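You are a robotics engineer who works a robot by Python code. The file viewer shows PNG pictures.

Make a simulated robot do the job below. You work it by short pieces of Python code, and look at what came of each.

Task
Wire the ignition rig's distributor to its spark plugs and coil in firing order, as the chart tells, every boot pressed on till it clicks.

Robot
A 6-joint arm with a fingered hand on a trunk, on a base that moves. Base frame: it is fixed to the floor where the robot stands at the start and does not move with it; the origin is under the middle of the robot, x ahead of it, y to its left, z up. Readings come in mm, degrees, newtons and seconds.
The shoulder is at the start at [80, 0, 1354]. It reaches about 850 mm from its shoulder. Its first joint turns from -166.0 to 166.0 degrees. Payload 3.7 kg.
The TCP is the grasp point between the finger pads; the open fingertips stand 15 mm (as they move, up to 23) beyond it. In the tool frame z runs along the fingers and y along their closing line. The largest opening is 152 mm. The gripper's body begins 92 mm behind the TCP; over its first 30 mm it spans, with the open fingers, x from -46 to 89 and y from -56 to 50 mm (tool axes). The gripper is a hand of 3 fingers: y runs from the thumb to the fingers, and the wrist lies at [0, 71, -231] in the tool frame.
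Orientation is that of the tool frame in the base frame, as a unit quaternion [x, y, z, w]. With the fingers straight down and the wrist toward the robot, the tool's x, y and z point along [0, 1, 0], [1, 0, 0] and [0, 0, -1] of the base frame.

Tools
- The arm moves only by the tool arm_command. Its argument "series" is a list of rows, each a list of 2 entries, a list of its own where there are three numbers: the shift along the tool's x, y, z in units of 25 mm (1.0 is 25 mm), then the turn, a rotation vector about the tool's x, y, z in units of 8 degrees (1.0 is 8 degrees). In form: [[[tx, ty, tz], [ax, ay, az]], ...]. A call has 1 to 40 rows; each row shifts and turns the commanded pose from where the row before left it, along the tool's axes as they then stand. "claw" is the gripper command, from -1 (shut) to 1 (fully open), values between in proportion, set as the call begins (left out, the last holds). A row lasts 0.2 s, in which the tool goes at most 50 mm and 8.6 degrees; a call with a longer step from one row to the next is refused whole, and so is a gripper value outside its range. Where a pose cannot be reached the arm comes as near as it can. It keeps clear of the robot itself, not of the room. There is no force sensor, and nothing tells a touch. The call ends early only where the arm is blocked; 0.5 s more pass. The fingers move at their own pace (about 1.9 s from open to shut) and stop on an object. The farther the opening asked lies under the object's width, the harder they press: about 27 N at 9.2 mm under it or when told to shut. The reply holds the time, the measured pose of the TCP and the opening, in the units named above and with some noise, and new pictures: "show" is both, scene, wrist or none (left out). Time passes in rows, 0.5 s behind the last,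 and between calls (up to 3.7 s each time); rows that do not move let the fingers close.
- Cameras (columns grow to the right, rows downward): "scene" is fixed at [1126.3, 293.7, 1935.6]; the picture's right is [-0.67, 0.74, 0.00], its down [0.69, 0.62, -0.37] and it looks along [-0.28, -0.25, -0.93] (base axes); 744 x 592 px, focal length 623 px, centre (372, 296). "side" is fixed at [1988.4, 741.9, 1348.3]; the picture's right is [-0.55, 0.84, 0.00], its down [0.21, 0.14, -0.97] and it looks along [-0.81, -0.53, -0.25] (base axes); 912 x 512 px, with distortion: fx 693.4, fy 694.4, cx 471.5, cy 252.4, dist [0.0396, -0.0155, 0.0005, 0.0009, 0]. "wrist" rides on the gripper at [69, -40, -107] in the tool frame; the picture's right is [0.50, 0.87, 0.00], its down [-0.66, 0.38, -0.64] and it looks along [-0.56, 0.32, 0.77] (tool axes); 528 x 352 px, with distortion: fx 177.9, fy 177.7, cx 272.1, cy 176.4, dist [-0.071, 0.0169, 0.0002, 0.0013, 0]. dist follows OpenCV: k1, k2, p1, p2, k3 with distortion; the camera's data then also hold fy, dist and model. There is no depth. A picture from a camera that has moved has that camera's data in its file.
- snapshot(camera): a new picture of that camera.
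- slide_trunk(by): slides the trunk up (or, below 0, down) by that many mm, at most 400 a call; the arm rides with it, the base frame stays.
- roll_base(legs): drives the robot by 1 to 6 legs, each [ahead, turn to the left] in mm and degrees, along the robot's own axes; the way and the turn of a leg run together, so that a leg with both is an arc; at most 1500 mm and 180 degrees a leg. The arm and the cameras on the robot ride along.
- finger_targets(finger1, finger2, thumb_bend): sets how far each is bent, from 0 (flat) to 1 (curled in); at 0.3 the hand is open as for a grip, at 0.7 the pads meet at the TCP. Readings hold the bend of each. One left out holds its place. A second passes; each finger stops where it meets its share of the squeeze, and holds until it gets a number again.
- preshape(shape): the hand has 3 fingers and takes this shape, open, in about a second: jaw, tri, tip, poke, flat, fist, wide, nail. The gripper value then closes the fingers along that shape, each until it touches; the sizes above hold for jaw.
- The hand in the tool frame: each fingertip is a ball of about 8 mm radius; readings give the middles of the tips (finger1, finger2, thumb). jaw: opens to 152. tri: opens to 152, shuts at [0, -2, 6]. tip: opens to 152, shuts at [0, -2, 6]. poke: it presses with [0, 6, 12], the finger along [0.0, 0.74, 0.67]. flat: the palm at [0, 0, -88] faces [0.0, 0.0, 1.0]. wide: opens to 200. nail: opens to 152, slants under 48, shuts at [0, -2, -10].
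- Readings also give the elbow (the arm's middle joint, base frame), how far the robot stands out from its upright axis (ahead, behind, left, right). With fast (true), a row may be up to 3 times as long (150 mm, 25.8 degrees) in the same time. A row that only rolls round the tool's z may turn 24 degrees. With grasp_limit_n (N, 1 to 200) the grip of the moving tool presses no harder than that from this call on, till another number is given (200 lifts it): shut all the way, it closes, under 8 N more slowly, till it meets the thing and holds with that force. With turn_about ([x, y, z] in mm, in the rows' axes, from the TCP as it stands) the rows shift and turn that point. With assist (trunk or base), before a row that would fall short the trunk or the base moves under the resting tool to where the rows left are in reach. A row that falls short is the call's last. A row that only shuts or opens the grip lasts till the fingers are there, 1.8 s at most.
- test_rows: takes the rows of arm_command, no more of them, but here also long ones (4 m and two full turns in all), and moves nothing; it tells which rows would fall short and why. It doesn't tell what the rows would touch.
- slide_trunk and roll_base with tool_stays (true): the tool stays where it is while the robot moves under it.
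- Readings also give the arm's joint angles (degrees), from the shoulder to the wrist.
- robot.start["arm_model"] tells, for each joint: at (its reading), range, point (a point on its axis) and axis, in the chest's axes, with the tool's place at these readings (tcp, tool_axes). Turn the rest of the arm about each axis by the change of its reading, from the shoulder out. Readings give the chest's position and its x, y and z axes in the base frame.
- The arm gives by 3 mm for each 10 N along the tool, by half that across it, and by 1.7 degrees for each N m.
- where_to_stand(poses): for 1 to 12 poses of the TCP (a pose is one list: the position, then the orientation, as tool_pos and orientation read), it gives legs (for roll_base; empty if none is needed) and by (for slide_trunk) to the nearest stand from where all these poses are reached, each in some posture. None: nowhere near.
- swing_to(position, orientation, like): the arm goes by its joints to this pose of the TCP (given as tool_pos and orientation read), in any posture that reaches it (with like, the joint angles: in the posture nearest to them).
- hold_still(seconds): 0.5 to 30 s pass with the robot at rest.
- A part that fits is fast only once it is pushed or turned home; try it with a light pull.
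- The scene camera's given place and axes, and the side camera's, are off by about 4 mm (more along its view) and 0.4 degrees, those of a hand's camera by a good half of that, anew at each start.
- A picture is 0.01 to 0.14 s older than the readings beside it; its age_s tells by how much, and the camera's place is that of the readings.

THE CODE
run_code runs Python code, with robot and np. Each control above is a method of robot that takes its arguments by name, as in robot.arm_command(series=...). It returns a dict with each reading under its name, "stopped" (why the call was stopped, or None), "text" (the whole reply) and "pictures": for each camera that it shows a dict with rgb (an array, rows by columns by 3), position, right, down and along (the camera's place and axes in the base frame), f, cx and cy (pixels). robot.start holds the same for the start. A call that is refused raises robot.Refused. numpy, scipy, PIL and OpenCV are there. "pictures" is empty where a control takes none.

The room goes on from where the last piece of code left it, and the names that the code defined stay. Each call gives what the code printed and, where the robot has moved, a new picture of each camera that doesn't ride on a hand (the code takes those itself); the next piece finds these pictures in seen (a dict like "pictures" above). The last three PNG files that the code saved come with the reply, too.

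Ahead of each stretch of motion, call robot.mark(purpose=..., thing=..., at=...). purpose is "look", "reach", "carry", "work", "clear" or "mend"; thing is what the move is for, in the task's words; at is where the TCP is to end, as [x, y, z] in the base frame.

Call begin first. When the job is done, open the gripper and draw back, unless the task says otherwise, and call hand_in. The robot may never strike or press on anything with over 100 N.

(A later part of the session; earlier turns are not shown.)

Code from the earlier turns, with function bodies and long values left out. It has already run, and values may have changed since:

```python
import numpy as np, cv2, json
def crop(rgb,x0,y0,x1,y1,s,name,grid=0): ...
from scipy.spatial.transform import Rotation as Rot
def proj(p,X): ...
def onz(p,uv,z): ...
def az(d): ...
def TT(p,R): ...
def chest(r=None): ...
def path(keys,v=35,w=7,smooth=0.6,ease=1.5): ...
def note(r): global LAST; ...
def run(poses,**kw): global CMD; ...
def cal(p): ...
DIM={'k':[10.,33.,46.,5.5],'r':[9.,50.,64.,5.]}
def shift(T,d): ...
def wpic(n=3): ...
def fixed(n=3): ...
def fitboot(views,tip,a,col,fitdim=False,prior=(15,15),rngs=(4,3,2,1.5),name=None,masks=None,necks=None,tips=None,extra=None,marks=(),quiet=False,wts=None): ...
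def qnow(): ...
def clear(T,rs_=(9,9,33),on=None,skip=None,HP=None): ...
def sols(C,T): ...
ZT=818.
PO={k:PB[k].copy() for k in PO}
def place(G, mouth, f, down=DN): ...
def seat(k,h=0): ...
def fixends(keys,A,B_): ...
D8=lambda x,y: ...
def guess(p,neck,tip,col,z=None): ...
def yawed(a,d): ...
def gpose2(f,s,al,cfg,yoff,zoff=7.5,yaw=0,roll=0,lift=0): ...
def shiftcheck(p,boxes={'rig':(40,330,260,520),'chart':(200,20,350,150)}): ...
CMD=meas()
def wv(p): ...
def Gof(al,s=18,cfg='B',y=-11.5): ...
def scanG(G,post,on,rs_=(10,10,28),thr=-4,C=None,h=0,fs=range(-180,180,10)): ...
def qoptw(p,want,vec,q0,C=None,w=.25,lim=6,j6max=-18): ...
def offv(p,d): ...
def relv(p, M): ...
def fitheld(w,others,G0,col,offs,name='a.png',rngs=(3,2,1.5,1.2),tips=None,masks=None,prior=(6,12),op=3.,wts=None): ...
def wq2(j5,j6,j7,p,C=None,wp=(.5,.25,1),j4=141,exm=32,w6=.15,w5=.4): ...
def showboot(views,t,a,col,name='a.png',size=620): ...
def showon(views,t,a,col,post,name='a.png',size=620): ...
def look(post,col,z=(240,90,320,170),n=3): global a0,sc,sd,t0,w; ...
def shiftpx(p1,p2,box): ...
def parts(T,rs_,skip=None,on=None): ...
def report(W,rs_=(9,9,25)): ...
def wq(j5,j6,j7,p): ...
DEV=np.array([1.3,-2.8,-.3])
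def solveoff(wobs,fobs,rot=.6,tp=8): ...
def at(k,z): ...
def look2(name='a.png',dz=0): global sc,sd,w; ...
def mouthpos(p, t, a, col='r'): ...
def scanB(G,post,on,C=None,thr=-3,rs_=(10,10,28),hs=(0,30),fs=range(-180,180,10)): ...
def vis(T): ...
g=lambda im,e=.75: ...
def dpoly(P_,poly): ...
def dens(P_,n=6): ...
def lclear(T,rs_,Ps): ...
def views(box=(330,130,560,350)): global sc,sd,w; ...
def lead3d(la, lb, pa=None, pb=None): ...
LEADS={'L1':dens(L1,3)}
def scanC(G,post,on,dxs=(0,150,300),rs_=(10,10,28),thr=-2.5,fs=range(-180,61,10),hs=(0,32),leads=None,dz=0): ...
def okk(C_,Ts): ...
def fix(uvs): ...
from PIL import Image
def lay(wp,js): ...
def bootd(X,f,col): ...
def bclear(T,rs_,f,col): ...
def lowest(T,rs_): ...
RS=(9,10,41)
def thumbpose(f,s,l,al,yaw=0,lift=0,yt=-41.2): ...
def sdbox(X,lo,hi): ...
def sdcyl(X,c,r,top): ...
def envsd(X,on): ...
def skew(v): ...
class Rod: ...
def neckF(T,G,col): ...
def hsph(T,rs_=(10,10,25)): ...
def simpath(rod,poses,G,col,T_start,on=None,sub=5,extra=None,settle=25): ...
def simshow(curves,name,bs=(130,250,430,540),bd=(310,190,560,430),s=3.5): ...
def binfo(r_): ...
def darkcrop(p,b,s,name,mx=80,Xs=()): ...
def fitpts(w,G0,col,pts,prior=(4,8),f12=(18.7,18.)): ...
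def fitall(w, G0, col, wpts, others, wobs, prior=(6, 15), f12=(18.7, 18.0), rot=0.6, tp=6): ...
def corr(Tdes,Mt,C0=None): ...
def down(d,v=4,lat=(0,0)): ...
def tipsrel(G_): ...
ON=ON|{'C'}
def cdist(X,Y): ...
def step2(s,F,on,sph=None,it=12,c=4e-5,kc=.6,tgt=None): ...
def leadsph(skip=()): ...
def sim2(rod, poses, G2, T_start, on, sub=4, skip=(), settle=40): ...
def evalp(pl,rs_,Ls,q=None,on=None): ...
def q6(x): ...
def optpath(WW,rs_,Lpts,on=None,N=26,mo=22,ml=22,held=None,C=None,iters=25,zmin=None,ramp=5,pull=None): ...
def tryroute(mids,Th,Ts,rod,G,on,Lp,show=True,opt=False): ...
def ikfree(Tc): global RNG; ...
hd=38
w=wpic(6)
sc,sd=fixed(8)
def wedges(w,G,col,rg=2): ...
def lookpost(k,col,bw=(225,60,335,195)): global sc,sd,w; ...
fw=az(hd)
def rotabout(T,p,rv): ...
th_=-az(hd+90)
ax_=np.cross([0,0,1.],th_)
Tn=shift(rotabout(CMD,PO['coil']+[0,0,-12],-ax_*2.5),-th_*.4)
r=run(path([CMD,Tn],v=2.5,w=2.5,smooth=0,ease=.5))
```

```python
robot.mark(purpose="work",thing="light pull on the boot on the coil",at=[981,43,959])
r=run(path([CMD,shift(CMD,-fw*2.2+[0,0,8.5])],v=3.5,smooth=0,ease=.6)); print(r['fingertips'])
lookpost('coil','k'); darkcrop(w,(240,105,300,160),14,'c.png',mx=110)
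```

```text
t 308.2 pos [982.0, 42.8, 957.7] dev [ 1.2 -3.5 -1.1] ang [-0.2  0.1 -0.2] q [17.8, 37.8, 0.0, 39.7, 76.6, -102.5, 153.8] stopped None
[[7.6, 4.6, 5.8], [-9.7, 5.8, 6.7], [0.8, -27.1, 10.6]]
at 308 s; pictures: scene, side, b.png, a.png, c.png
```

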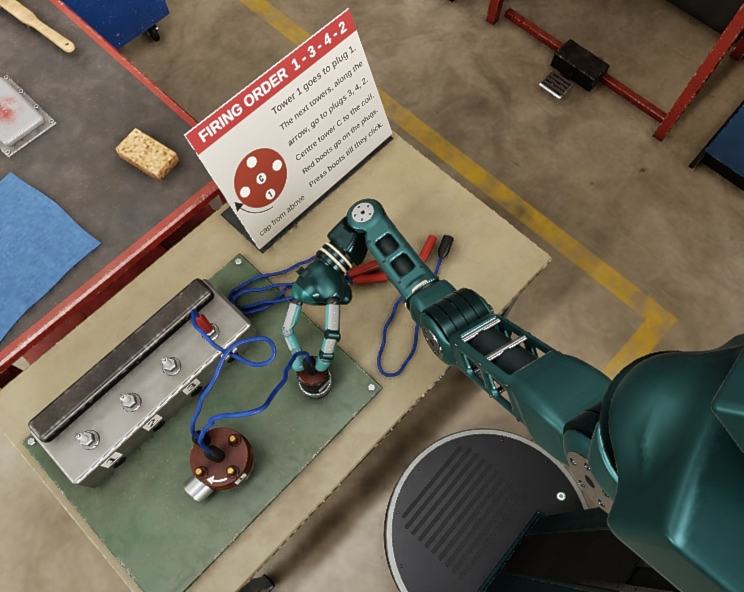

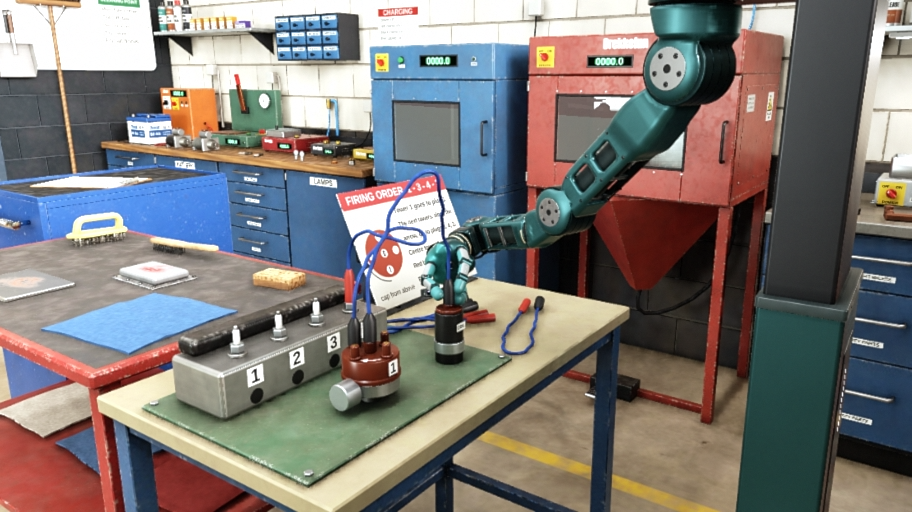

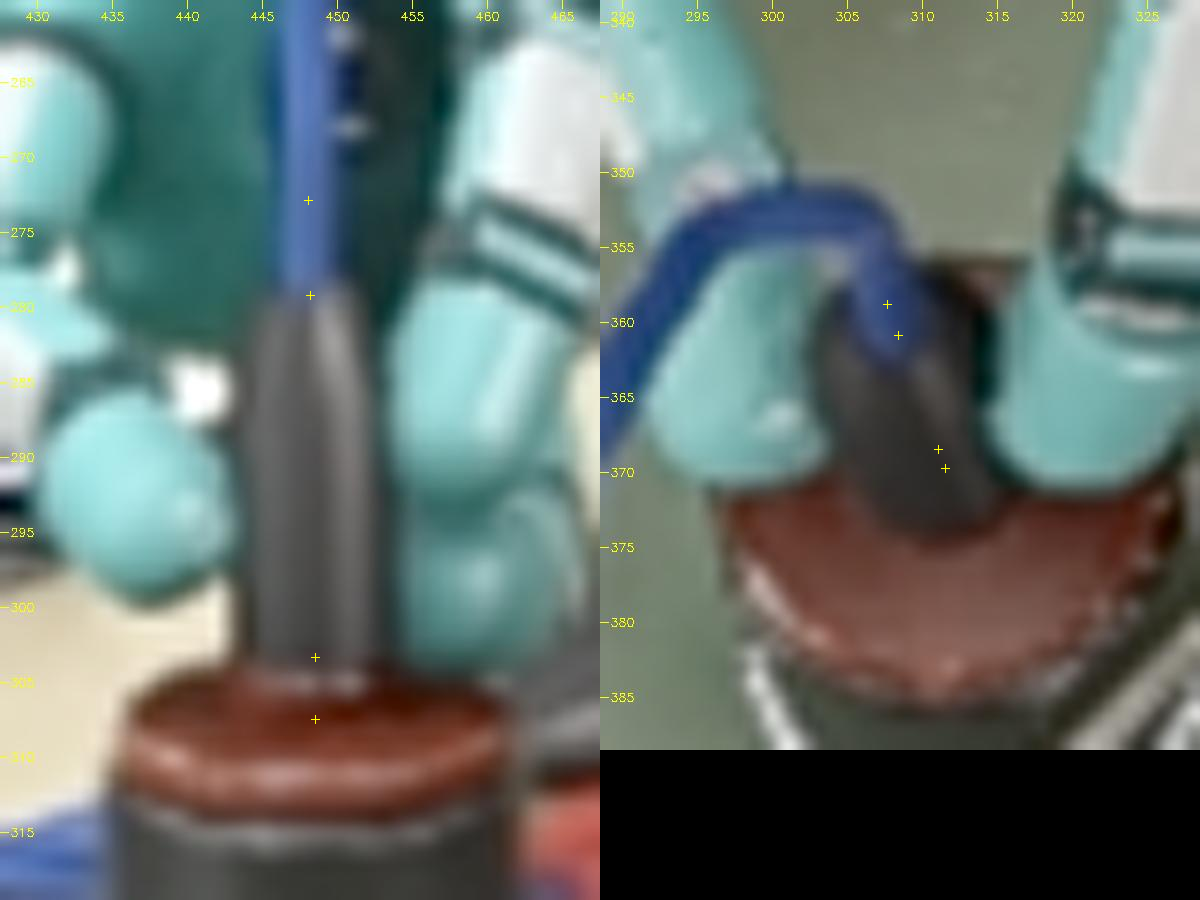

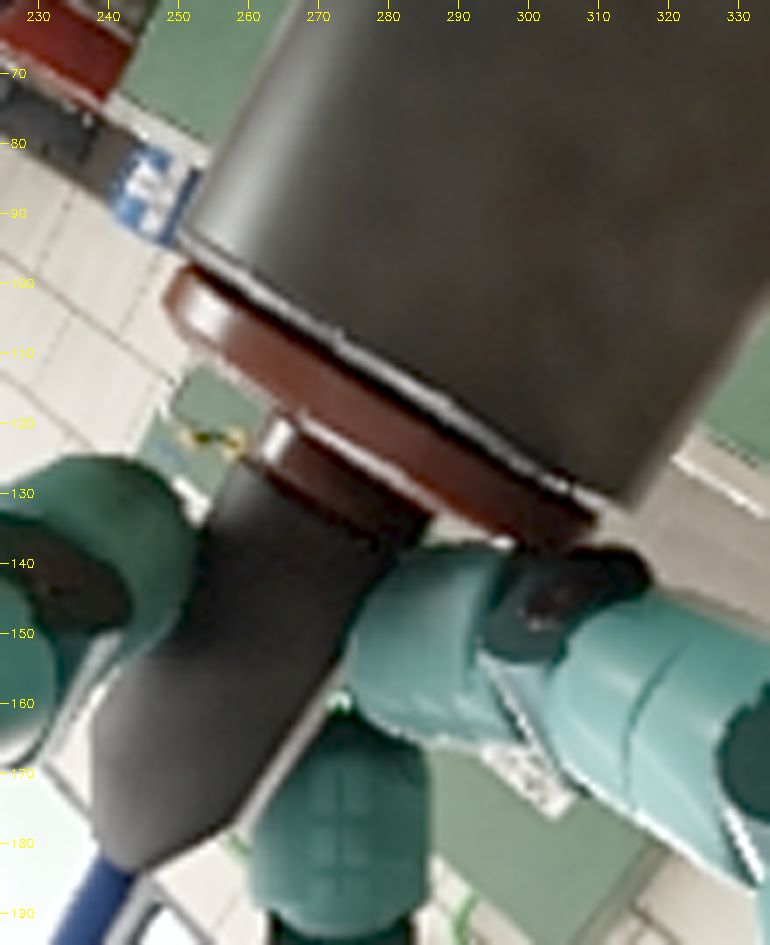

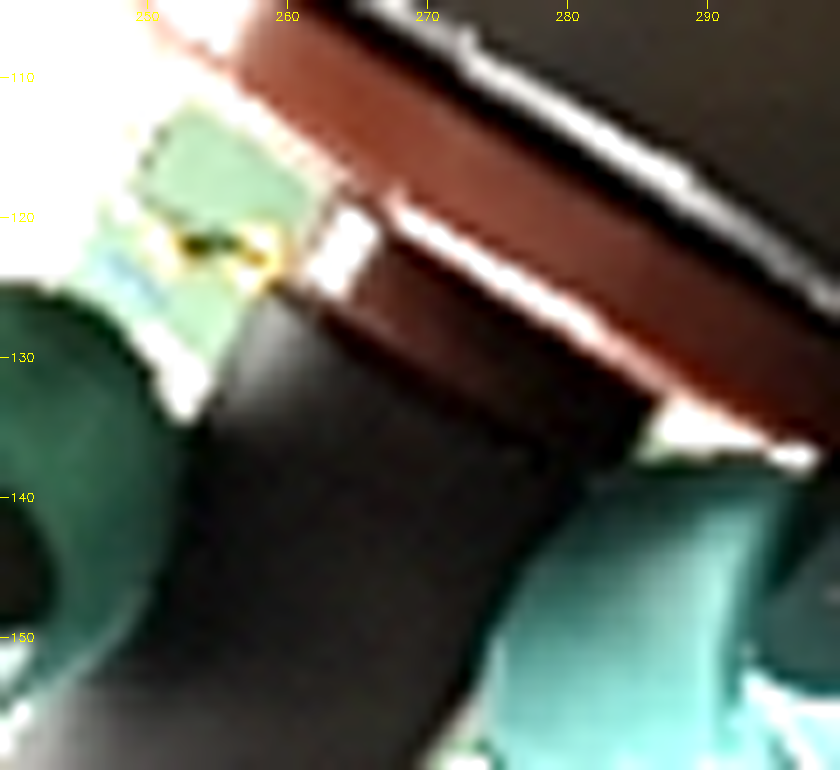

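```python
ON=ON|{'coil'}
crop(sc['rgb'],180,330,340,480,6,'a.png',10); crop(sd['rgb'],340,160,480,330,6,'b.png',10)
```

```text
at 308 s; pictures: a.png, b.png
```

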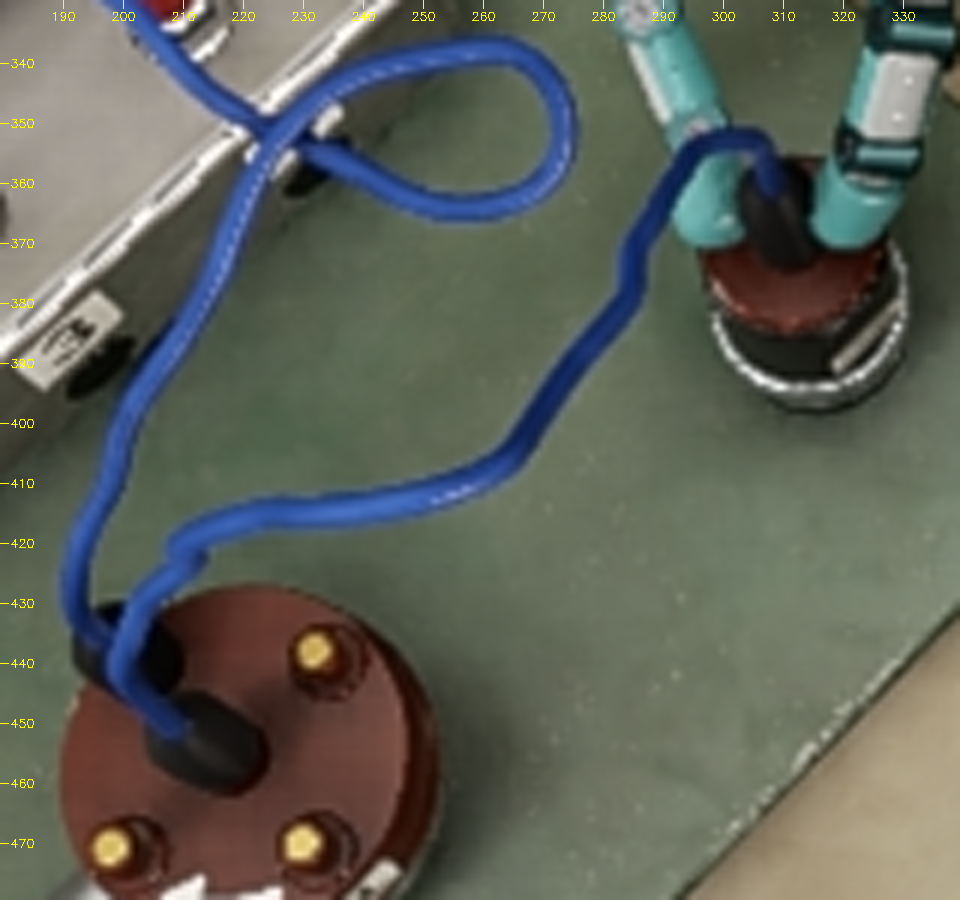

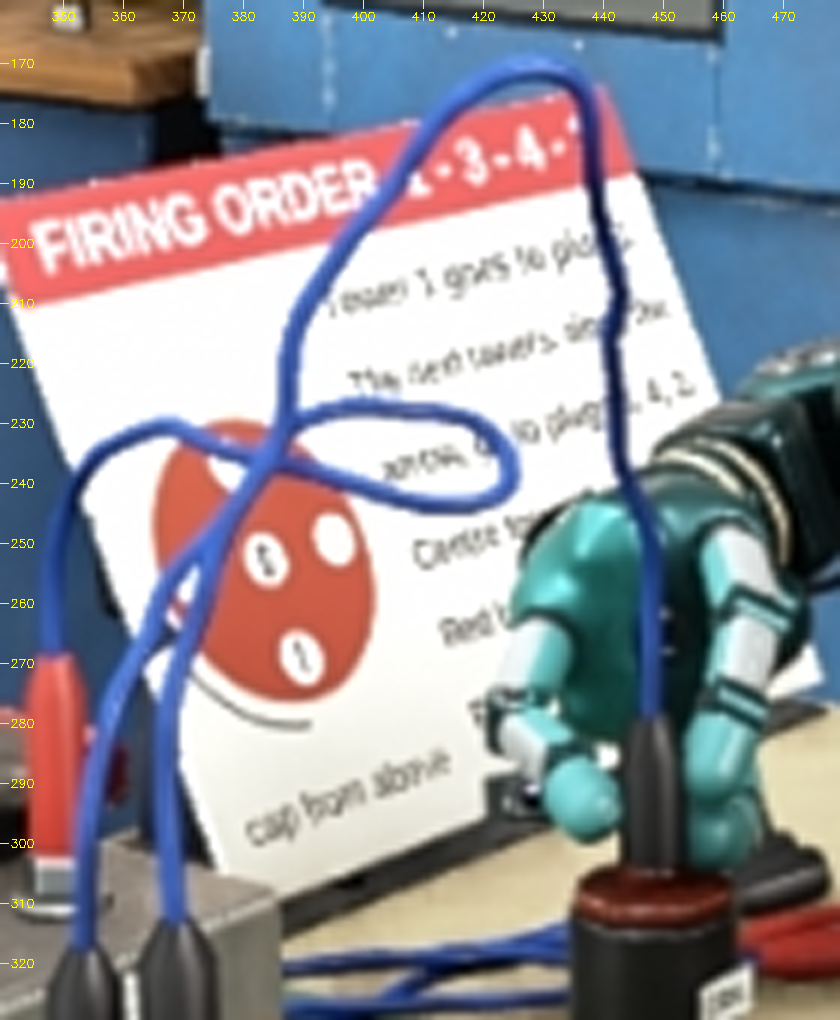

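```python
la=[(208,451),(201,445),(199.5,440),(202,432),(206,426.5),(211,423),(210,420),(215,417),(225,415),(238,414.5),(252,411.5),(263,407),(268,400),(275,389),(284,379),(285,371),(289,363),(294,355.5),(300,352.5),(305,353.5),(308,361)]
lb=[(368.5,313),(367,290),(368,277),(372,262),(376,250),(384,237),(387.5,228),(388,217),(391,209),(397,200),(404,191),(411,180),(420,173),(428,171),(435,174),(437.5,180),(439,195),(442,208),(441.5,222),(443,237),(447.5,249),(448,262),(448,279)]
LEADS['L2']=dens(lead3d(la,lb)); LP=np.vstack(list(LEADS.values()))
Gr=Gof(20,38,'B',-10); Gk=Gof(26,22,'B',-12.5)
steps=[('p3',Gr,set()),('T2',Gk,{'p3'}),('p2',Gr,{'p3','T2'}),('T4',Gk,{'p3','T2','p2'}),('p1',Gr,{'p3','T2','p2','T4'}),('T1',Gk,{'p3','T2','p2','T4','p1'})]
WIN={}
for k,G_,on_ in steps:
    o=[]
    for f_ in range(-170,20,10):
        T=place(G_,seat(k),f_); c=clear(T,(10,10,28),on=ON|on_,skip=k); l=min(lclear(place(G_,seat(k,h),f_),(10,10,28),LP) for h in (0,30))
        if c[0]>-3 and l>-8: o.append((f_,c[0],l))
    WIN[k]=o; print(k,' '.join(f'{f_}:{c:.0f}/L{min(l,99):.0f}' for f_,c,l in o))
def Cb(bx,by,hd,dz=0): return TT([bx,by,1353.4+dz],Rot.from_euler('z',hd,degrees=True).as_matrix())
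r2=guess(sc,(353,280),(386,277),'r'); r3=guess(sc,(349,275),(379,262),'r'); rB=guess(sc,(420,263),(433,236),'r')
for bx,by,hb in [(905,500,-89.3),(1100,500,-90),(1200,500,-90),(1280,500,-90),(1100,500,0),(1200,500,0),(1180,500,-45)]:
  for dz in (0,-130):
    Cc=Cb(bx,by,hb,dz); s=''
    for k,G_,on_ in steps: s+=k+':'+','.join(str(f_) for f_,c,l in WIN[k] if c>0 and l>0 and all(sols(Cc,place(G_,seat(k,h),f_)) for h in (0,32)))+' '
    s+='| picks '+str([[int(q[6]) for q in sols(Cc,gpose2(f_,38,20,'B',-11))] for f_ in (r2,r3,rB)]); print(bx,by,hb,dz,s)
```

```text
length 516 [[1199, 27, 981], [1192, 24, 1039], [1171, 31, 1085], [1152, 52, 1151], [1137, 74, 1187], [1123, 89, 1198], [1107, 96, 1192], [1089, 89, 1171], [1069, 78, 1142], [1049, 66, 1124], [1025, 49, 1083], [1001, 43, 1028]]
p3 -140:7/L22 -10:2/L-6
T2 -170:8/L27 -160:8/L25 -150:9/L22 -140:9/L20 -130:6/L18 -120:4/L16 -110:2/L13 -100:0/L10
p2 -140:8/L69 -130:18/L63 -120:26/L58 -110:6/L34 -100:1/L10
T4 -70:-3/L5 -60:0/L9 -50:1/L12 -40:2/L15 -30:-2/L18
p1 -170:15/L99 -160:22/L99 -150:27/L99 -140:28/L99 -130:28/L99 -120:28/L99 -110:28/L99 -100:29/L95 -90:30/L71 -80:23/L48 -70:17/L30 -60:7/L24 -50:-0/L-2
T1 -160:-3/L5 -150:0/L8 -140:0/L11 -130:2/L14 -120:3/L17 -110:4/L20 -100:5/L23 -90:6/L26 -80:7/L28 -70:8/L26 -60:8/L23 -50:8/L21 -40:6/L18 -30:-1/L16
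905 500 -89.3 0 p3: T2: p2: T4:-60,-50,-40 p1:-60 T1:-80,-70,-60,-50,-40 | picks [[-142], [-162], [121]]
905 500 -89.3 -130 p3: T2: p2:-100 T4:-60,-50,-40 p1:-80,-70,-60 T1:-80,-70,-60,-50,-40 | picks [[-158], [], [130]]
1100 500 -90 0 p3: T2:-100 p2:-120,-110,-100 T4: p1:-100,-90,-80,-70,-60 T1:-100,-90,-80 | picks [[-158], [], [93]]
1100 500 -90 -130 p3: T2: p2:-110,-100 T4: p1:-110,-100,-90,-80,-70,-60 T1:-90 | picks [[], [167], [108]]
1200 500 -90 0 p3:-140 T2:-110,-100 p2:-130,-120,-110,-100 T4:-50,-40 p1:-120,-110,-100,-90,-80,-70,-60 T1:-110,-100 | picks [[], [], []]
1200 500 -90 -130 p3: T2:-100 p2:-120,-110,-100 T4:-40 p1:-110,-100,-90,-80,-70,-60 T1: | picks [[], [159], [91]]
1280 500 -90 0 p3:-140 T2:-120,-110,-100 p2:-140,-130,-120,-110,-100 T4:-60,-50 p1:-130,-120,-110,-100,-90,-80,-70,-60 T1:-120,-50 | picks [[], [], []]
1280 500 -90 -130 p3:-140 T2:-120,-110 p2:-130,-120,-110,-100 T4:-60,-50,-40 p1:-120,-110,-100,-90,-80,-70,-60 T1:-120,-40 | picks [[], [], []]
1100 500 0 0 p3: T2:-120,-110,-100 p2:-110,-100 T4:-60,-50,-40 p1:-100,-90,-80,-70,-60 T1:-120,-110,-100,-90,-80,-70,-60,-50,-40 | picks [[], [], []]
1100 500 0 -130 p3: T2:-110,-100 p2:-120,-110,-100 T4:-60,-50,-40 p1:-110,-100,-90,-80,-70,-60 T1:-110,-100,-90,-80,-50,-40 | picks [[], [], []]
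1200 500 0 0 p3: T2:-130,-120,-110,-100 p2:-120,-110,-100 T4:-60,-50 p1:-110,-100,-90,-80,-70,-60 T1:-130,-120,-110,-100,-90,-80,-70,-60,-50,-40 | picks [[], [], []]
1200 500 0 -130 p3:-140 T2:-120,-110,-100 p2:-130,-120,-110,-100 T4:-60 p1:-120,-110,-100,-90,-80,-70,-60 T1:-120,-110,-100,-90,-80,-70,-60,-50 | picks [[], [], []]
1180 500 -45 0 p3:-140 T2:-120,-110,-100 p2:-130,-120,-110,-100 T4:-60,-50,-40 p1:-120,-110,-100,-90,-80,-70,-60 T1:-120,-110,-60,-50,-40 | picks [[], [], []]
1180 500 -45 -130 p3:-140 T2:-110,-100 p2:-130,-120,-110,-100 T4:-60,-50,-40 p1:-120,-110,-100,-90,-80,-70,-60 T1:-110,-40 | picks [[8], [159], []]
at 308 s; pictures: none, as the robot has not moved
```

```python
print(onz(sc,(262,583),0),onz(sc,(470,368),0),[onz(sc,uv,250).round() for uv in [(386,520),(415,460),(480,430),(540,445)]])
im=cv2.resize(g(w['rgb'],.8),None,fx=2.5,fy=2.5,interpolation=cv2.INTER_CUBIC); v_=wv(w)
for z in (0,250):
    for t in np.linspace(0,2*np.pi,60):
        X=np.array([1200+304*np.cos(t),440+304*np.sin(t),z]); 
        if (X-v_['position'])@v_['along']>50: cv2.circle(im,tuple((proj(v_,X)*2.5).astype(int).tolist()),3,(255,255,0),-1)
Image.fromarray(im).save('a.png')
im=cv2.resize(g(sc['rgb'],.8),None,fx=1.6,fy=1.6,interpolation=cv2.INTER_CUBIC)
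for z in (0,250):
    for t in np.linspace(0,2*np.pi,60): cv2.circle(im,tuple((proj(sc,np.array([1200+304*np.cos(t),440+304*np.sin(t),z]))*1.6).astype(int).tolist()),2,(255,255,0),-1)
Image.fromarray(im).save('b.png')
for bx,by,hb in [(1130,440,0),(1160,440,0),(1200,440,0),(1160,460,0)]:
  for dz in (0,-60,-130):
    Cc=Cb(bx,by,hb,dz); s=''
    for k,G_,on_ in steps: s+=k+':'+','.join(str(f_) for f_,c,l in WIN[k] if c>0 and l>0 and all(sols(Cc,place(G_,seat(k,h),f_)) for h in (0,32)))+' '
    s+='| picks '+str([[int(q[6]) for q in ikfree(np.linalg.inv(Cc)@gpose2(f_,38,20,'B',-11))] for f_ in (r2,r3,rB)]); print(bx,by,hb,dz,s)
```

```text
[1416.1  136.3    0. ] [534.2 176.3   0. ] [array([1065.,  285.,  250.]), array([902., 242., 250.]), array([726., 320., 250.]), array([649., 462., 250.])]
1130 440 0 0 p3: T2:-110,-100 p2:-130,-120,-110,-100 T4:-60,-50,-40 p1:-120,-110,-100,-90,-80,-70,-60 T1:-110,-100,-90,-80,-70,-60,-50,-40 | picks [[], [], []]
1130 440 0 -60 p3:-140 T2:-110,-100 p2:-130,-120,-110,-100 T4:-60,-50,-40 p1:-120,-110,-100,-90,-80,-70,-60 T1:-110,-100,-90,-80,-70,-60,-50,-40 | picks [[], [164, 169], []]
1130 440 0 -130 p3: T2:-110,-100 p2:-120,-110,-100 T4:-50,-40 p1:-120,-110,-100,-90,-80,-70,-60 T1:-110 | picks [[-174], [160], []]
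1160 440 0 0 p3:-140 T2:-120,-110,-100 p2:-130,-120,-110,-100 T4:-60,-50,-40 p1:-120,-110,-100,-90,-80,-70,-60 T1:-120,-110,-100,-90,-80,-70,-60,-50,-40 | picks [[], [], []]
1160 440 0 -60 p3:-140 T2:-110,-100 p2:-130,-120,-110,-100 T4:-60,-50,-40 p1:-120,-110,-100,-90,-80,-70,-60 T1:-120,-110,-100,-90,-80,-70,-60,-50,-40 | picks [[], [], []]
1160 440 0 -130 p3:-140 T2:-110,-100 p2:-130,-120,-110,-100 T4:-60,-50 p1:-120,-110,-100,-90,-80,-70,-60 T1:-110,-40 | picks [[-172], [158], []]
1200 440 0 0 p3:-140 T2:-120,-110,-100 p2:-130,-120,-110,-100 T4:-60,-50 p1:-120,-110,-100,-90,-80,-70,-60 T1:-120,-110,-100,-90,-80,-70,-60,-50 | picks [[], [], []]
1200 440 0 -60 p3:-140 T2:-120,-110,-100 p2:-130,-120,-110,-100 T4:-60,-50,-40 p1:-130,-120,-110,-100,-90,-80,-70,-60 T1:-120,-110,-100,-90,-80,-70,-60,-50,-40 | picks [[], [], []]
1200 440 0 -130 p3:-140 T2:-120,-110,-100 p2:-130,-120,-110,-100 T4:-60 p1:-120,-110,-100,-90,-80,-70,-60 T1:-120,-110,-50,-40 | picks [[], [], []]
1160 460 0 0 p3: T2:-120,-110,-100 p2:-120,-110,-100 T4:-60,-50,-40 p1:-120,-110,-100,-90,-80,-70,-60 T1:-120,-110,-100,-90,-80,-70,-60,-50,-40 | picks [[], [], []]
1160 460 0 -60 p3:-140 T2:-120,-110,-100 p2:-130,-120,-110,-100 T4:-60,-50,-40 p1:-120,-110,-100,-90,-80,-70,-60 T1:-120,-110,-100,-90,-80,-70,-60,-50,-40 | picks [[], [], []]
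1160 460 0 -130 p3:-140 T2:-110,-100 p2:-130,-120,-110,-100 T4:-60,-50 p1:-120,-110,-100,-90,-80,-70,-60 T1:-110,-100,-40 | picks [[], [], []]
at 308 s; pictures: a.png, b.png
```

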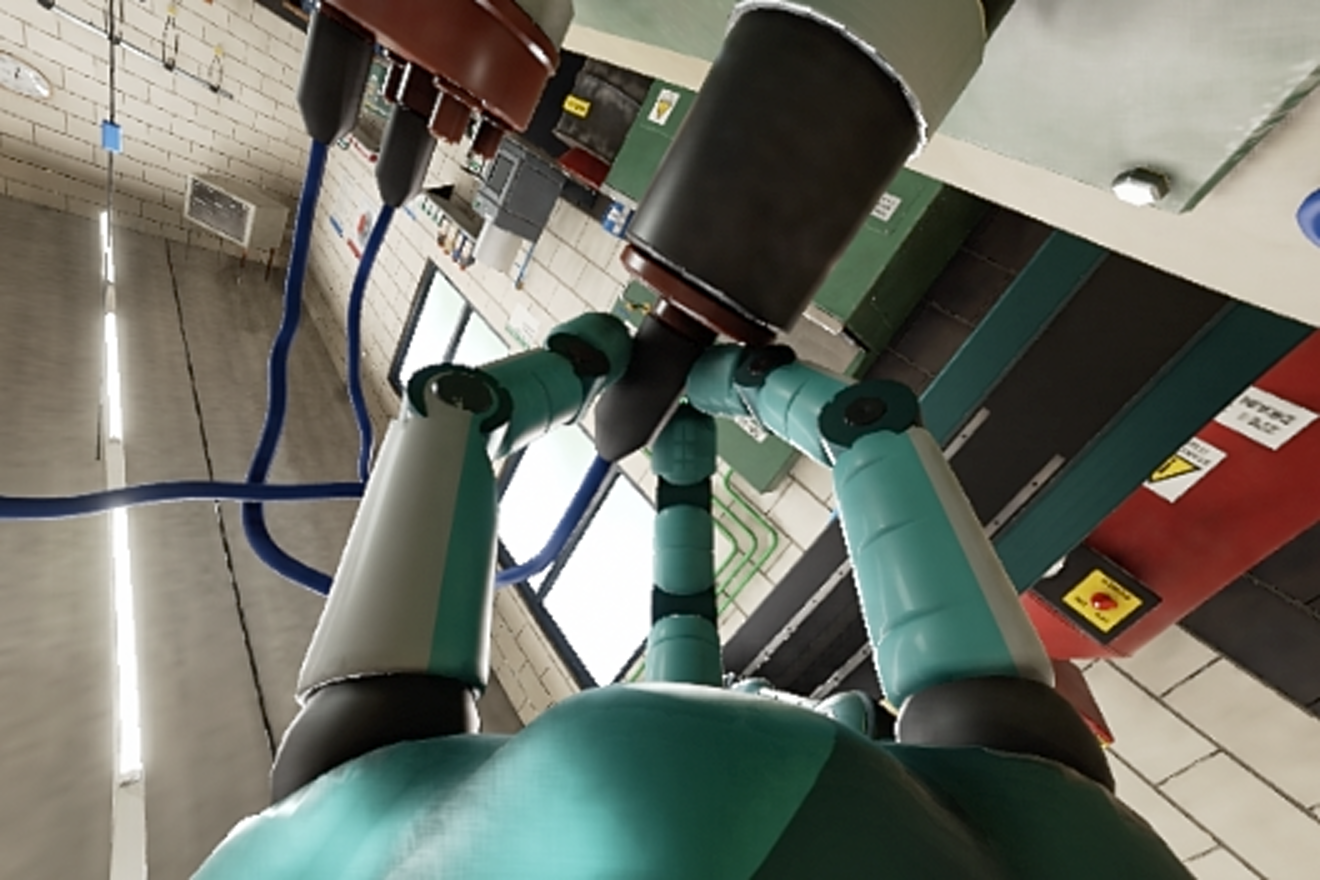

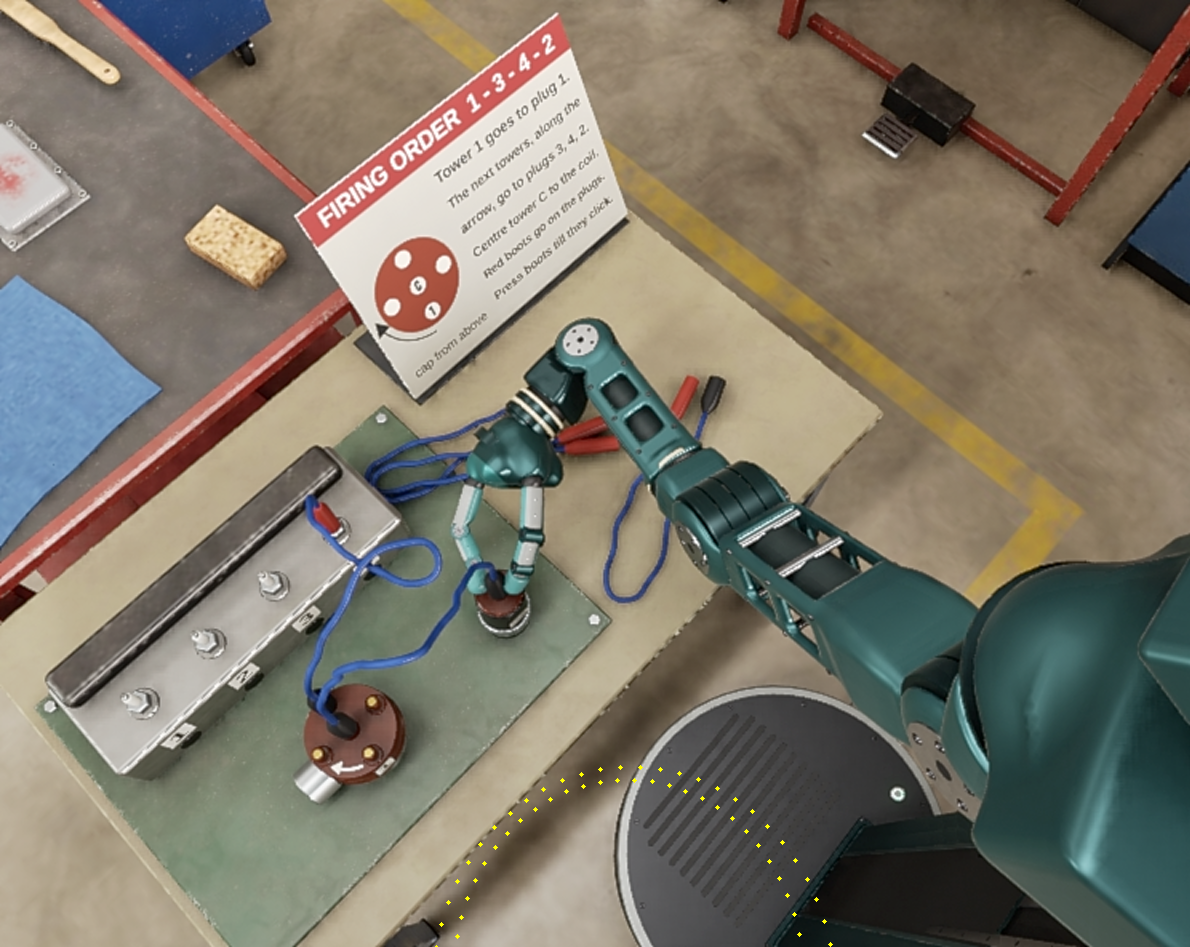

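```python
ps=robot.start['pictures']; print(ps.keys()); p_=cal(ps['side']) if False else ps['side']
print([proj(sd,np.array(x,float)).round() for x in [(0,0,1354),(0,304,1354),(0,-304,1354),(0,304,200),(0,-304,200),(0,0,1600)]])
im=np.hstack([cv2.resize(ps['side']['rgb'][0:512,400:800],None,fx=1.6,fy=1.6),cv2.resize(ps['scene']['rgb'][0:512,344:744],None,fx=1.6,fy=1.6)]); Image.fromarray(im).save('a.png'); print(robot.start['text'][:900])
```

```text
dict_keys(['scene', 'wrist', 'side'])
[array([635.,  69.]), array([747.,  67.]), array([540.,  70.]), array([711., 460.]), array([534., 409.]), array([640., -24.])]
time_s: 0.0
tool_pos: [478.7, 361.6, 1004.3]
orientation: [0.708, 0.706, 0.0, 0.0]
gripper_width: 151.7
shape: jaw
bend: [0.3, 0.3, 0.3]
fingertips: [[72.8, 42.1, 5.9], [-72.6, 42.5, 6.1], [1.6, -84.1, 6.4]]
joint angles: [-37.7, 77.6, 0.0, 2.3, 25.0, -111.5, 40.3]
elbow: [351.7, 207.4, 1317.5]
trunk travel left (down, up): [-715.0, 125.0]
robot x, y, heading: [-0.5, -4.6, 0.1]
stands out: [611.0, 268.0, 458.0, 304.0]
chest position: [-2.1, 0.5, 1354.8]
chest axes: [[1.0, 0.0, 0.0], [0.0, 1.0, -0.0001], [0.0, 0.0001, 1.0]]
at 308 s; pictures: a.png
```

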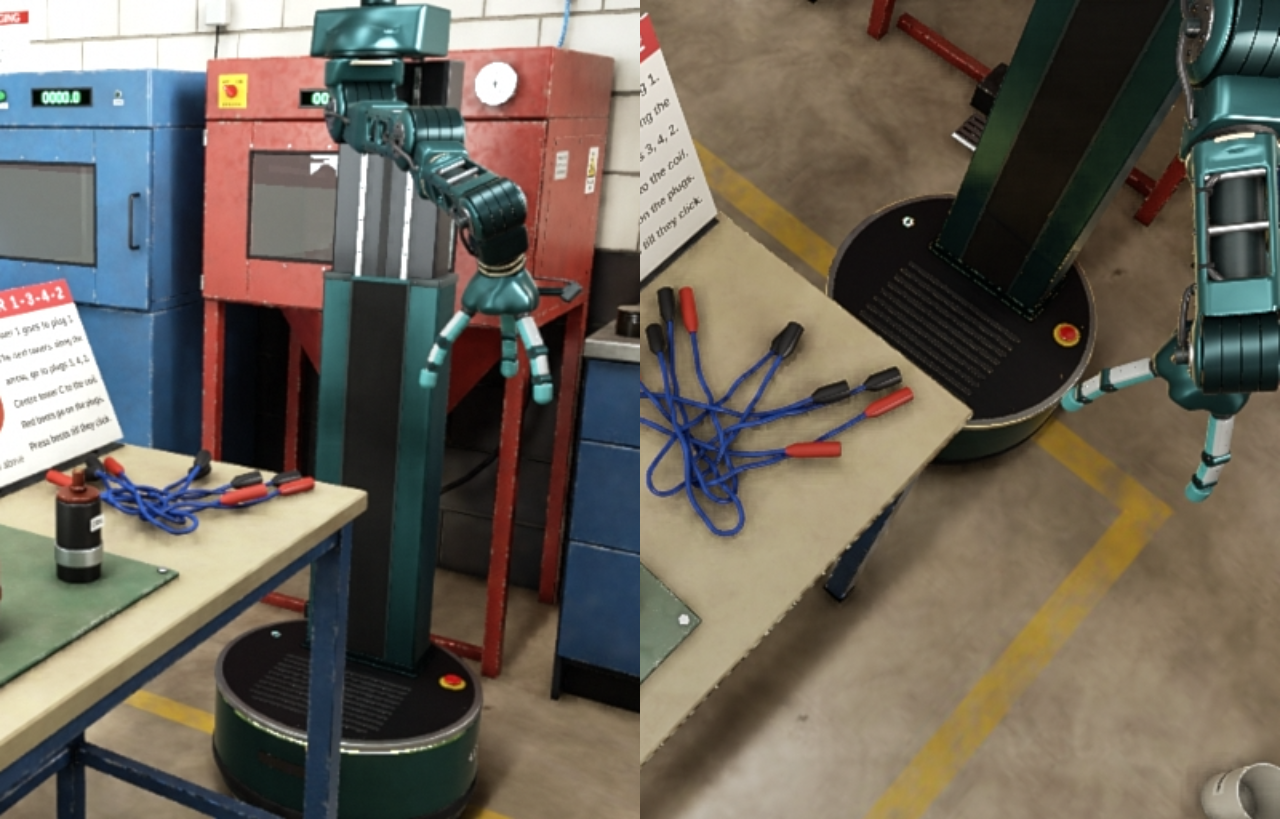

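```python
sc,sd=fixed(6)
onT=lambda col:(lambda t,a:np.r_[(t[2]-ZT-DIM[col][0])*2,a[2]*40])
rB=fitboot([sc,sd],*guess(sc,(420,263),(433,236),'r'),'r',prior=(6,10),extra=onT('r'),wts=[1,.4],name='a.png')
kB=fitboot([sc,sd],*guess(sc,(441,258),(449,237),'k'),'k',prior=(6,10),extra=onT('k'),wts=[1,.4],name='b.png')
LBk=dens(np.array([kB[0]-kB[1]*46]+[onz(sc,uv,z) for uv,z in [((436,275),826),((430,292),822),((425,308),821.5),((417,323),821.5)]]))
RSr=(9,9,36)
for s,al,ro in [(30,20,0),(36,20,0),(40,20,0),(40,15,0),(40,10,0),(43,15,0)]:
    T=gpose2(rB,s,al,'B',-12.5,lift=1.5,roll=ro); print(s,al,T[:3,3],bclear(T,RSr,kB[:2],'k'),lclear(T,RSr,LBk),lowest(T,RSr),[q.round().tolist() for q in sols(chest(),T)])
for al in (10,15,20):
  for s in (34,40):
    G_=Gof(al,s,'B',-10); print(al,s,[(f_,clear(place(G_,seat('p3'),f_),(10,10,26),skip='p3'),round(lclear(place(G_,seat('p3',15),f_),(10,10,26),LP)),len(sols(Cb(1165,440,0),place(G_,seat('p3',15),f_)))) for f_ in (-145,-140,-135)])
```

```text
tip [630.    3.3 827.4] az 195.3 el -0.5 a [-96.5 -26.4  -0.9] [(63, 0.47), (41, 0.68)]
tip [611.3  27.6 829.7] az 202.0 el 0.2 a [-92.7 -37.5   0.3] [(64, 0.12), (34, 0.33)]
30 20 [658.   23.9 836.3] [-4.1, 3.9, 38.2] 2.5 [7.2, 2.0, 4.6] [[33.0, 11.0, 0.0, 93.0, 19.0, -64.0, 123.0]]
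36 20 [663.8  25.5 836.3] [-2.1, 7.1, 42.0] 3.7 [7.3, 2.1, 4.7] [[32.0, 11.0, 0.0, 94.0, 19.0, -64.0, 124.0]]
40 20 [667.7  26.5 836.4] [0.4, 9.8, 44.5] 4.7 [7.3, 2.1, 4.7] [[32.0, 10.0, 0.0, 94.0, 19.0, -64.0, 125.0]]
40 15 [667.1  26.4 836.6] [-1.0, 9.8, 44.5] 5.0 [6.7, 2.8, 4.8] [[34.0, 13.0, 0.0, 92.0, 22.0, -69.0, 125.0]]
40 10 [666.4  26.2 836.7] [-2.6, 9.8, 44.4] 4.8 [6.1, 3.5, 4.8] [[36.0, 15.0, 0.0, 89.0, 26.0, -72.0, 125.0]]
43 15 [670.   27.2 836.6] [0.8, 12.1, 45.1] 4.7 [6.7, 2.8, 4.8] [[33.0, 12.0, 0.0, 93.0, 22.0, -69.0, 125.0]]
10 34 [(-145, (-0.1, 'p2hex', 'f1'), 40, 0), (-140, (1.6, 'cap', 'cam'), 31, 0), (-135, (-8.3, 'cap', 'cam'), 21, 1)]
10 40 [(-145, (2.1, 'p2', 'f1'), 41, 0), (-140, (2.1, 'cap', 'cam'), 31, 0), (-135, (-7.3, 'cap', 'cam'), 22, 1)]
15 34 [(-145, (2.0, 'p2', 'f1'), 42, 0), (-140, (3.4, 'cap', 'cam'), 32, 1), (-135, (-5.0, 'cap', 'cam'), 23, 1)]
15 40 [(-145, (2.0, 'p2', 'f1'), 39, 0), (-140, (6.7, 'cap', 'cam'), 29, 1), (-135, (0.0, 'cap', 'cam'), 20, 1)]
20 34 [(-145, (1.7, 'p2', 'f1'), 38, 0), (-140, (7.1, 'p2', 'f1'), 27, 1), (-135, (1.7, 'T3', 'cam'), 17, 1)]
20 40 [(-145, (1.7, 'p2', 'f1'), 36, 0), (-140, (7.1, 'p2', 'f1'), 25, 1), (-135, (1.7, 'T3', 'cam'), 14, 1)]
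at 308 s; pictures: a.png, b.png
```

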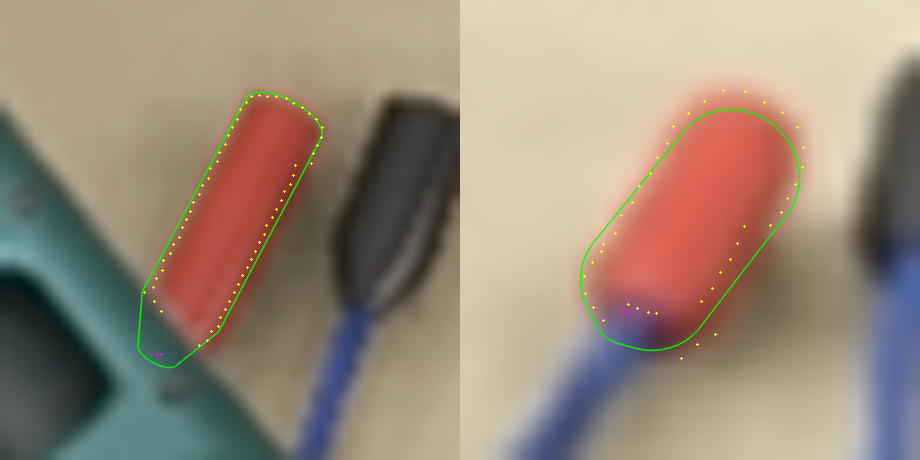

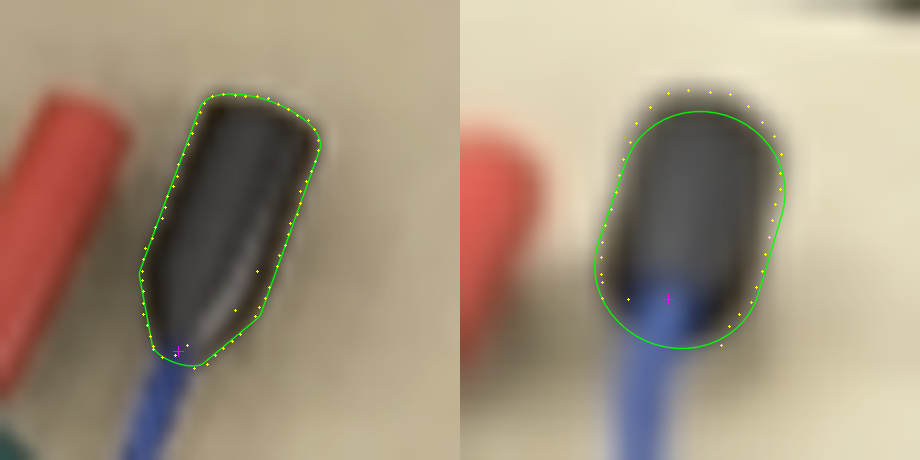

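```python
for al in (25,30,38):
    G_=Gof(al,39,'B',-10); print(al,[(f_,clear(place(G_,seat('p3',-5),f_),(10,10,26),skip='p3'),round(lclear(place(G_,seat('p3',15),f_),(10,10,26),LP)),[q.round().astype(int).tolist() for q in sols(Cb(1175,440,0),place(G_,seat('p3',35),f_))]) for f_ in (-140,-135,-130)])
Tg=gpose2(rB,40,26,'B',-12.5,lift=2); print(bclear(Tg,RSr,kB[:2],'k'),lclear(Tg,RSr,LBk),lowest(Tg,RSr))
Tp=shift(Tg,[0,0,50]); qp=sols(chest(),Tp)[0]; qg=qnow()
mid=lambda t,p: wq2(*(qg*(1-t)+qp*t)[4:7],p)
WW=[qg,mid(.08,(948,18,965)),mid(.5,(820,10,960)),mid(.9,(700,22,915)),qp]
ks,Z=optpath(WW,RS,LP,N=16,ramp=9); ks=fixends(ks,CMD,shift(Tp,-DEV)); pl=path(ks,v=35,w=7,smooth=.2,ease=2)
evalp(pl,RS,{'L':LP}); print([T[:3,3].round().tolist() for T in pl[::2]]); print([parts(T,RS) for T in pl[:3]])
```

```text
25 [(-140, (6.8, 'p2', 'f1'), 23, [[77, 42, 0, 51, -71, -106, -15]]), (-135, (2.4, 'T3', 'cam'), 11, [[78, 37, 0, 61, -72, -102, -21]]), (-130, (-9.8, 'T3', 'cam'), -1, [[78, 33, 0, 68, -72, -98, -26]])]
30 [(-140, (6.7, 'p2', 'f1'), 24, [[78, 43, 0, 53, -68, -107, -20]]), (-135, (3.9, 'T3', 'cam'), 12, [[79, 38, 0, 62, -69, -104, -26]]), (-130, (-6.8, 'T3', 'cam'), 0, [[79, 34, 0, 70, -69, -100, -31]])]
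38 [(-140, (6.7, 'p2', 'f1'), 27, [[80, 45, 0, 55, -63, -109, -28]]), (-135, (11.9, 'p2', 'f1'), 15, [[80, 41, 0, 63, -64, -106, -34]]), (-130, (-0.1, 'T3', 'cam'), 3, [[81, 37, 0, 70, -64, -103, -39]])]
[2.0, 9.7, 44.6] 3.5 [8.5, 1.8, 5.2]
rows 18 maxstep 5.9 minmarg 11.9 end [ 29.4   8.4   0.  105.6  13.  -69.5 127. ]
clear [2, 7, 21, 35, 50, 67, 86, 92, 86, 81, 76, 72, 68, 63, 58, 54, 52, 51] (2.8, 'coilbody', 'f1')
L [20, 30, 45, 62, 80, 97, 99, 99, 99, 99, 99, 99, 99, 99, 99, 99, 99, 99]
ex 154
[[977.0, 44.0, 958.0], [947.0, 27.0, 954.0], [913.0, 13.0, 945.0], [876.0, 3.0, 934.0], [838.0, -1.0, 922.0], [798.0, -0.0, 911.0], [755.0, 5.0, 901.0], [711.0, 16.0, 893.0], [672.0, 28.0, 887.0]]
[{'f1': (2.8, 'coilbody'), 'f2': (3.0, 'coil'), 'th': (8.4, 'coil'), 'palm': (87.6, 'coilbody'), 'wrist': (147.0, 'table'), 'cam': (84.8, 'table')}, {'f1': (7.9, 'coilbody'), 'f2': (12.3, 'coil'), 'th': (15.6, 'coil'), 'palm': (102.1, 'coil'), 'wrist': (161.9, 'table'), 'cam': (95.1, 'table')}, {'f1': (21.2, 'coilbody'), 'f2': (24.6, 'coilbody'), 'th': (23.0, 'coilbody'), 'palm': (117.3, 'coil'), 'wrist': (177.9, 'table'), 'cam': (107.8, 'table')}]
at 308 s; pictures: none, as the robot has not moved
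```

```python
robot.mark(purpose="clear",thing="boot on the coil",at=[947,27,954])
r=robot.finger_targets(thumb_bend=0.55); note(r); print(r['fingertips'])
robot.mark(purpose="reach",thing="red boot of the lead for plug 3",at=Tp[:3,3].round().tolist())
r=run(pl); print(r['fingertips'])
sc,sd=fixed(3); w=wpic(4); Image.fromarray(g(w['rgb'],.8)).resize((1056,704),Image.LANCZOS).save('c.png')
rB2=fitboot([wv(w)],rB[0],rB[1],'r',prior=(5,6),rngs=(10,6,3,2,1.5),name='a.png',extra=lambda t,a:a[2]*20)
crop(g(sd['rgb'],.7),425,265,475,320,12,'b.png',5)
```

```text
t 309.5 pos [980.3, 42.7, 958.5] dev [-0.5 -3.6 -0.3] ang [-0.2 -0.1 -0.1] q [17.9, 38.0, 0.0, 39.5, 76.7, -102.7, 153.8] stopped None
[[7.6, 4.0, 6.1], [-8.4, 5.8, 5.3], [-1.0, -39.6, 7.1]]
t 313.5 pos [668.1, 26.9, 887.4] dev [ 1.  -2.6  0.5] ang [ 0.3 -0.1 -0.1] q [29.0, 8.9, 0.0, 105.0, 12.5, -69.5, 127.5] stopped None
[[7.5, 5.3, 6.4], [-7.2, 3.9, 6.5], [0.6, -36.5, 5.8]]
tip [630.1   2.2 834.5] az 196.2 el -1.1 a [-96.  -27.9  -1.9] [(159, 0.18)]
at 314 s; pictures: scene, side, c.png, a.png, b.png
```

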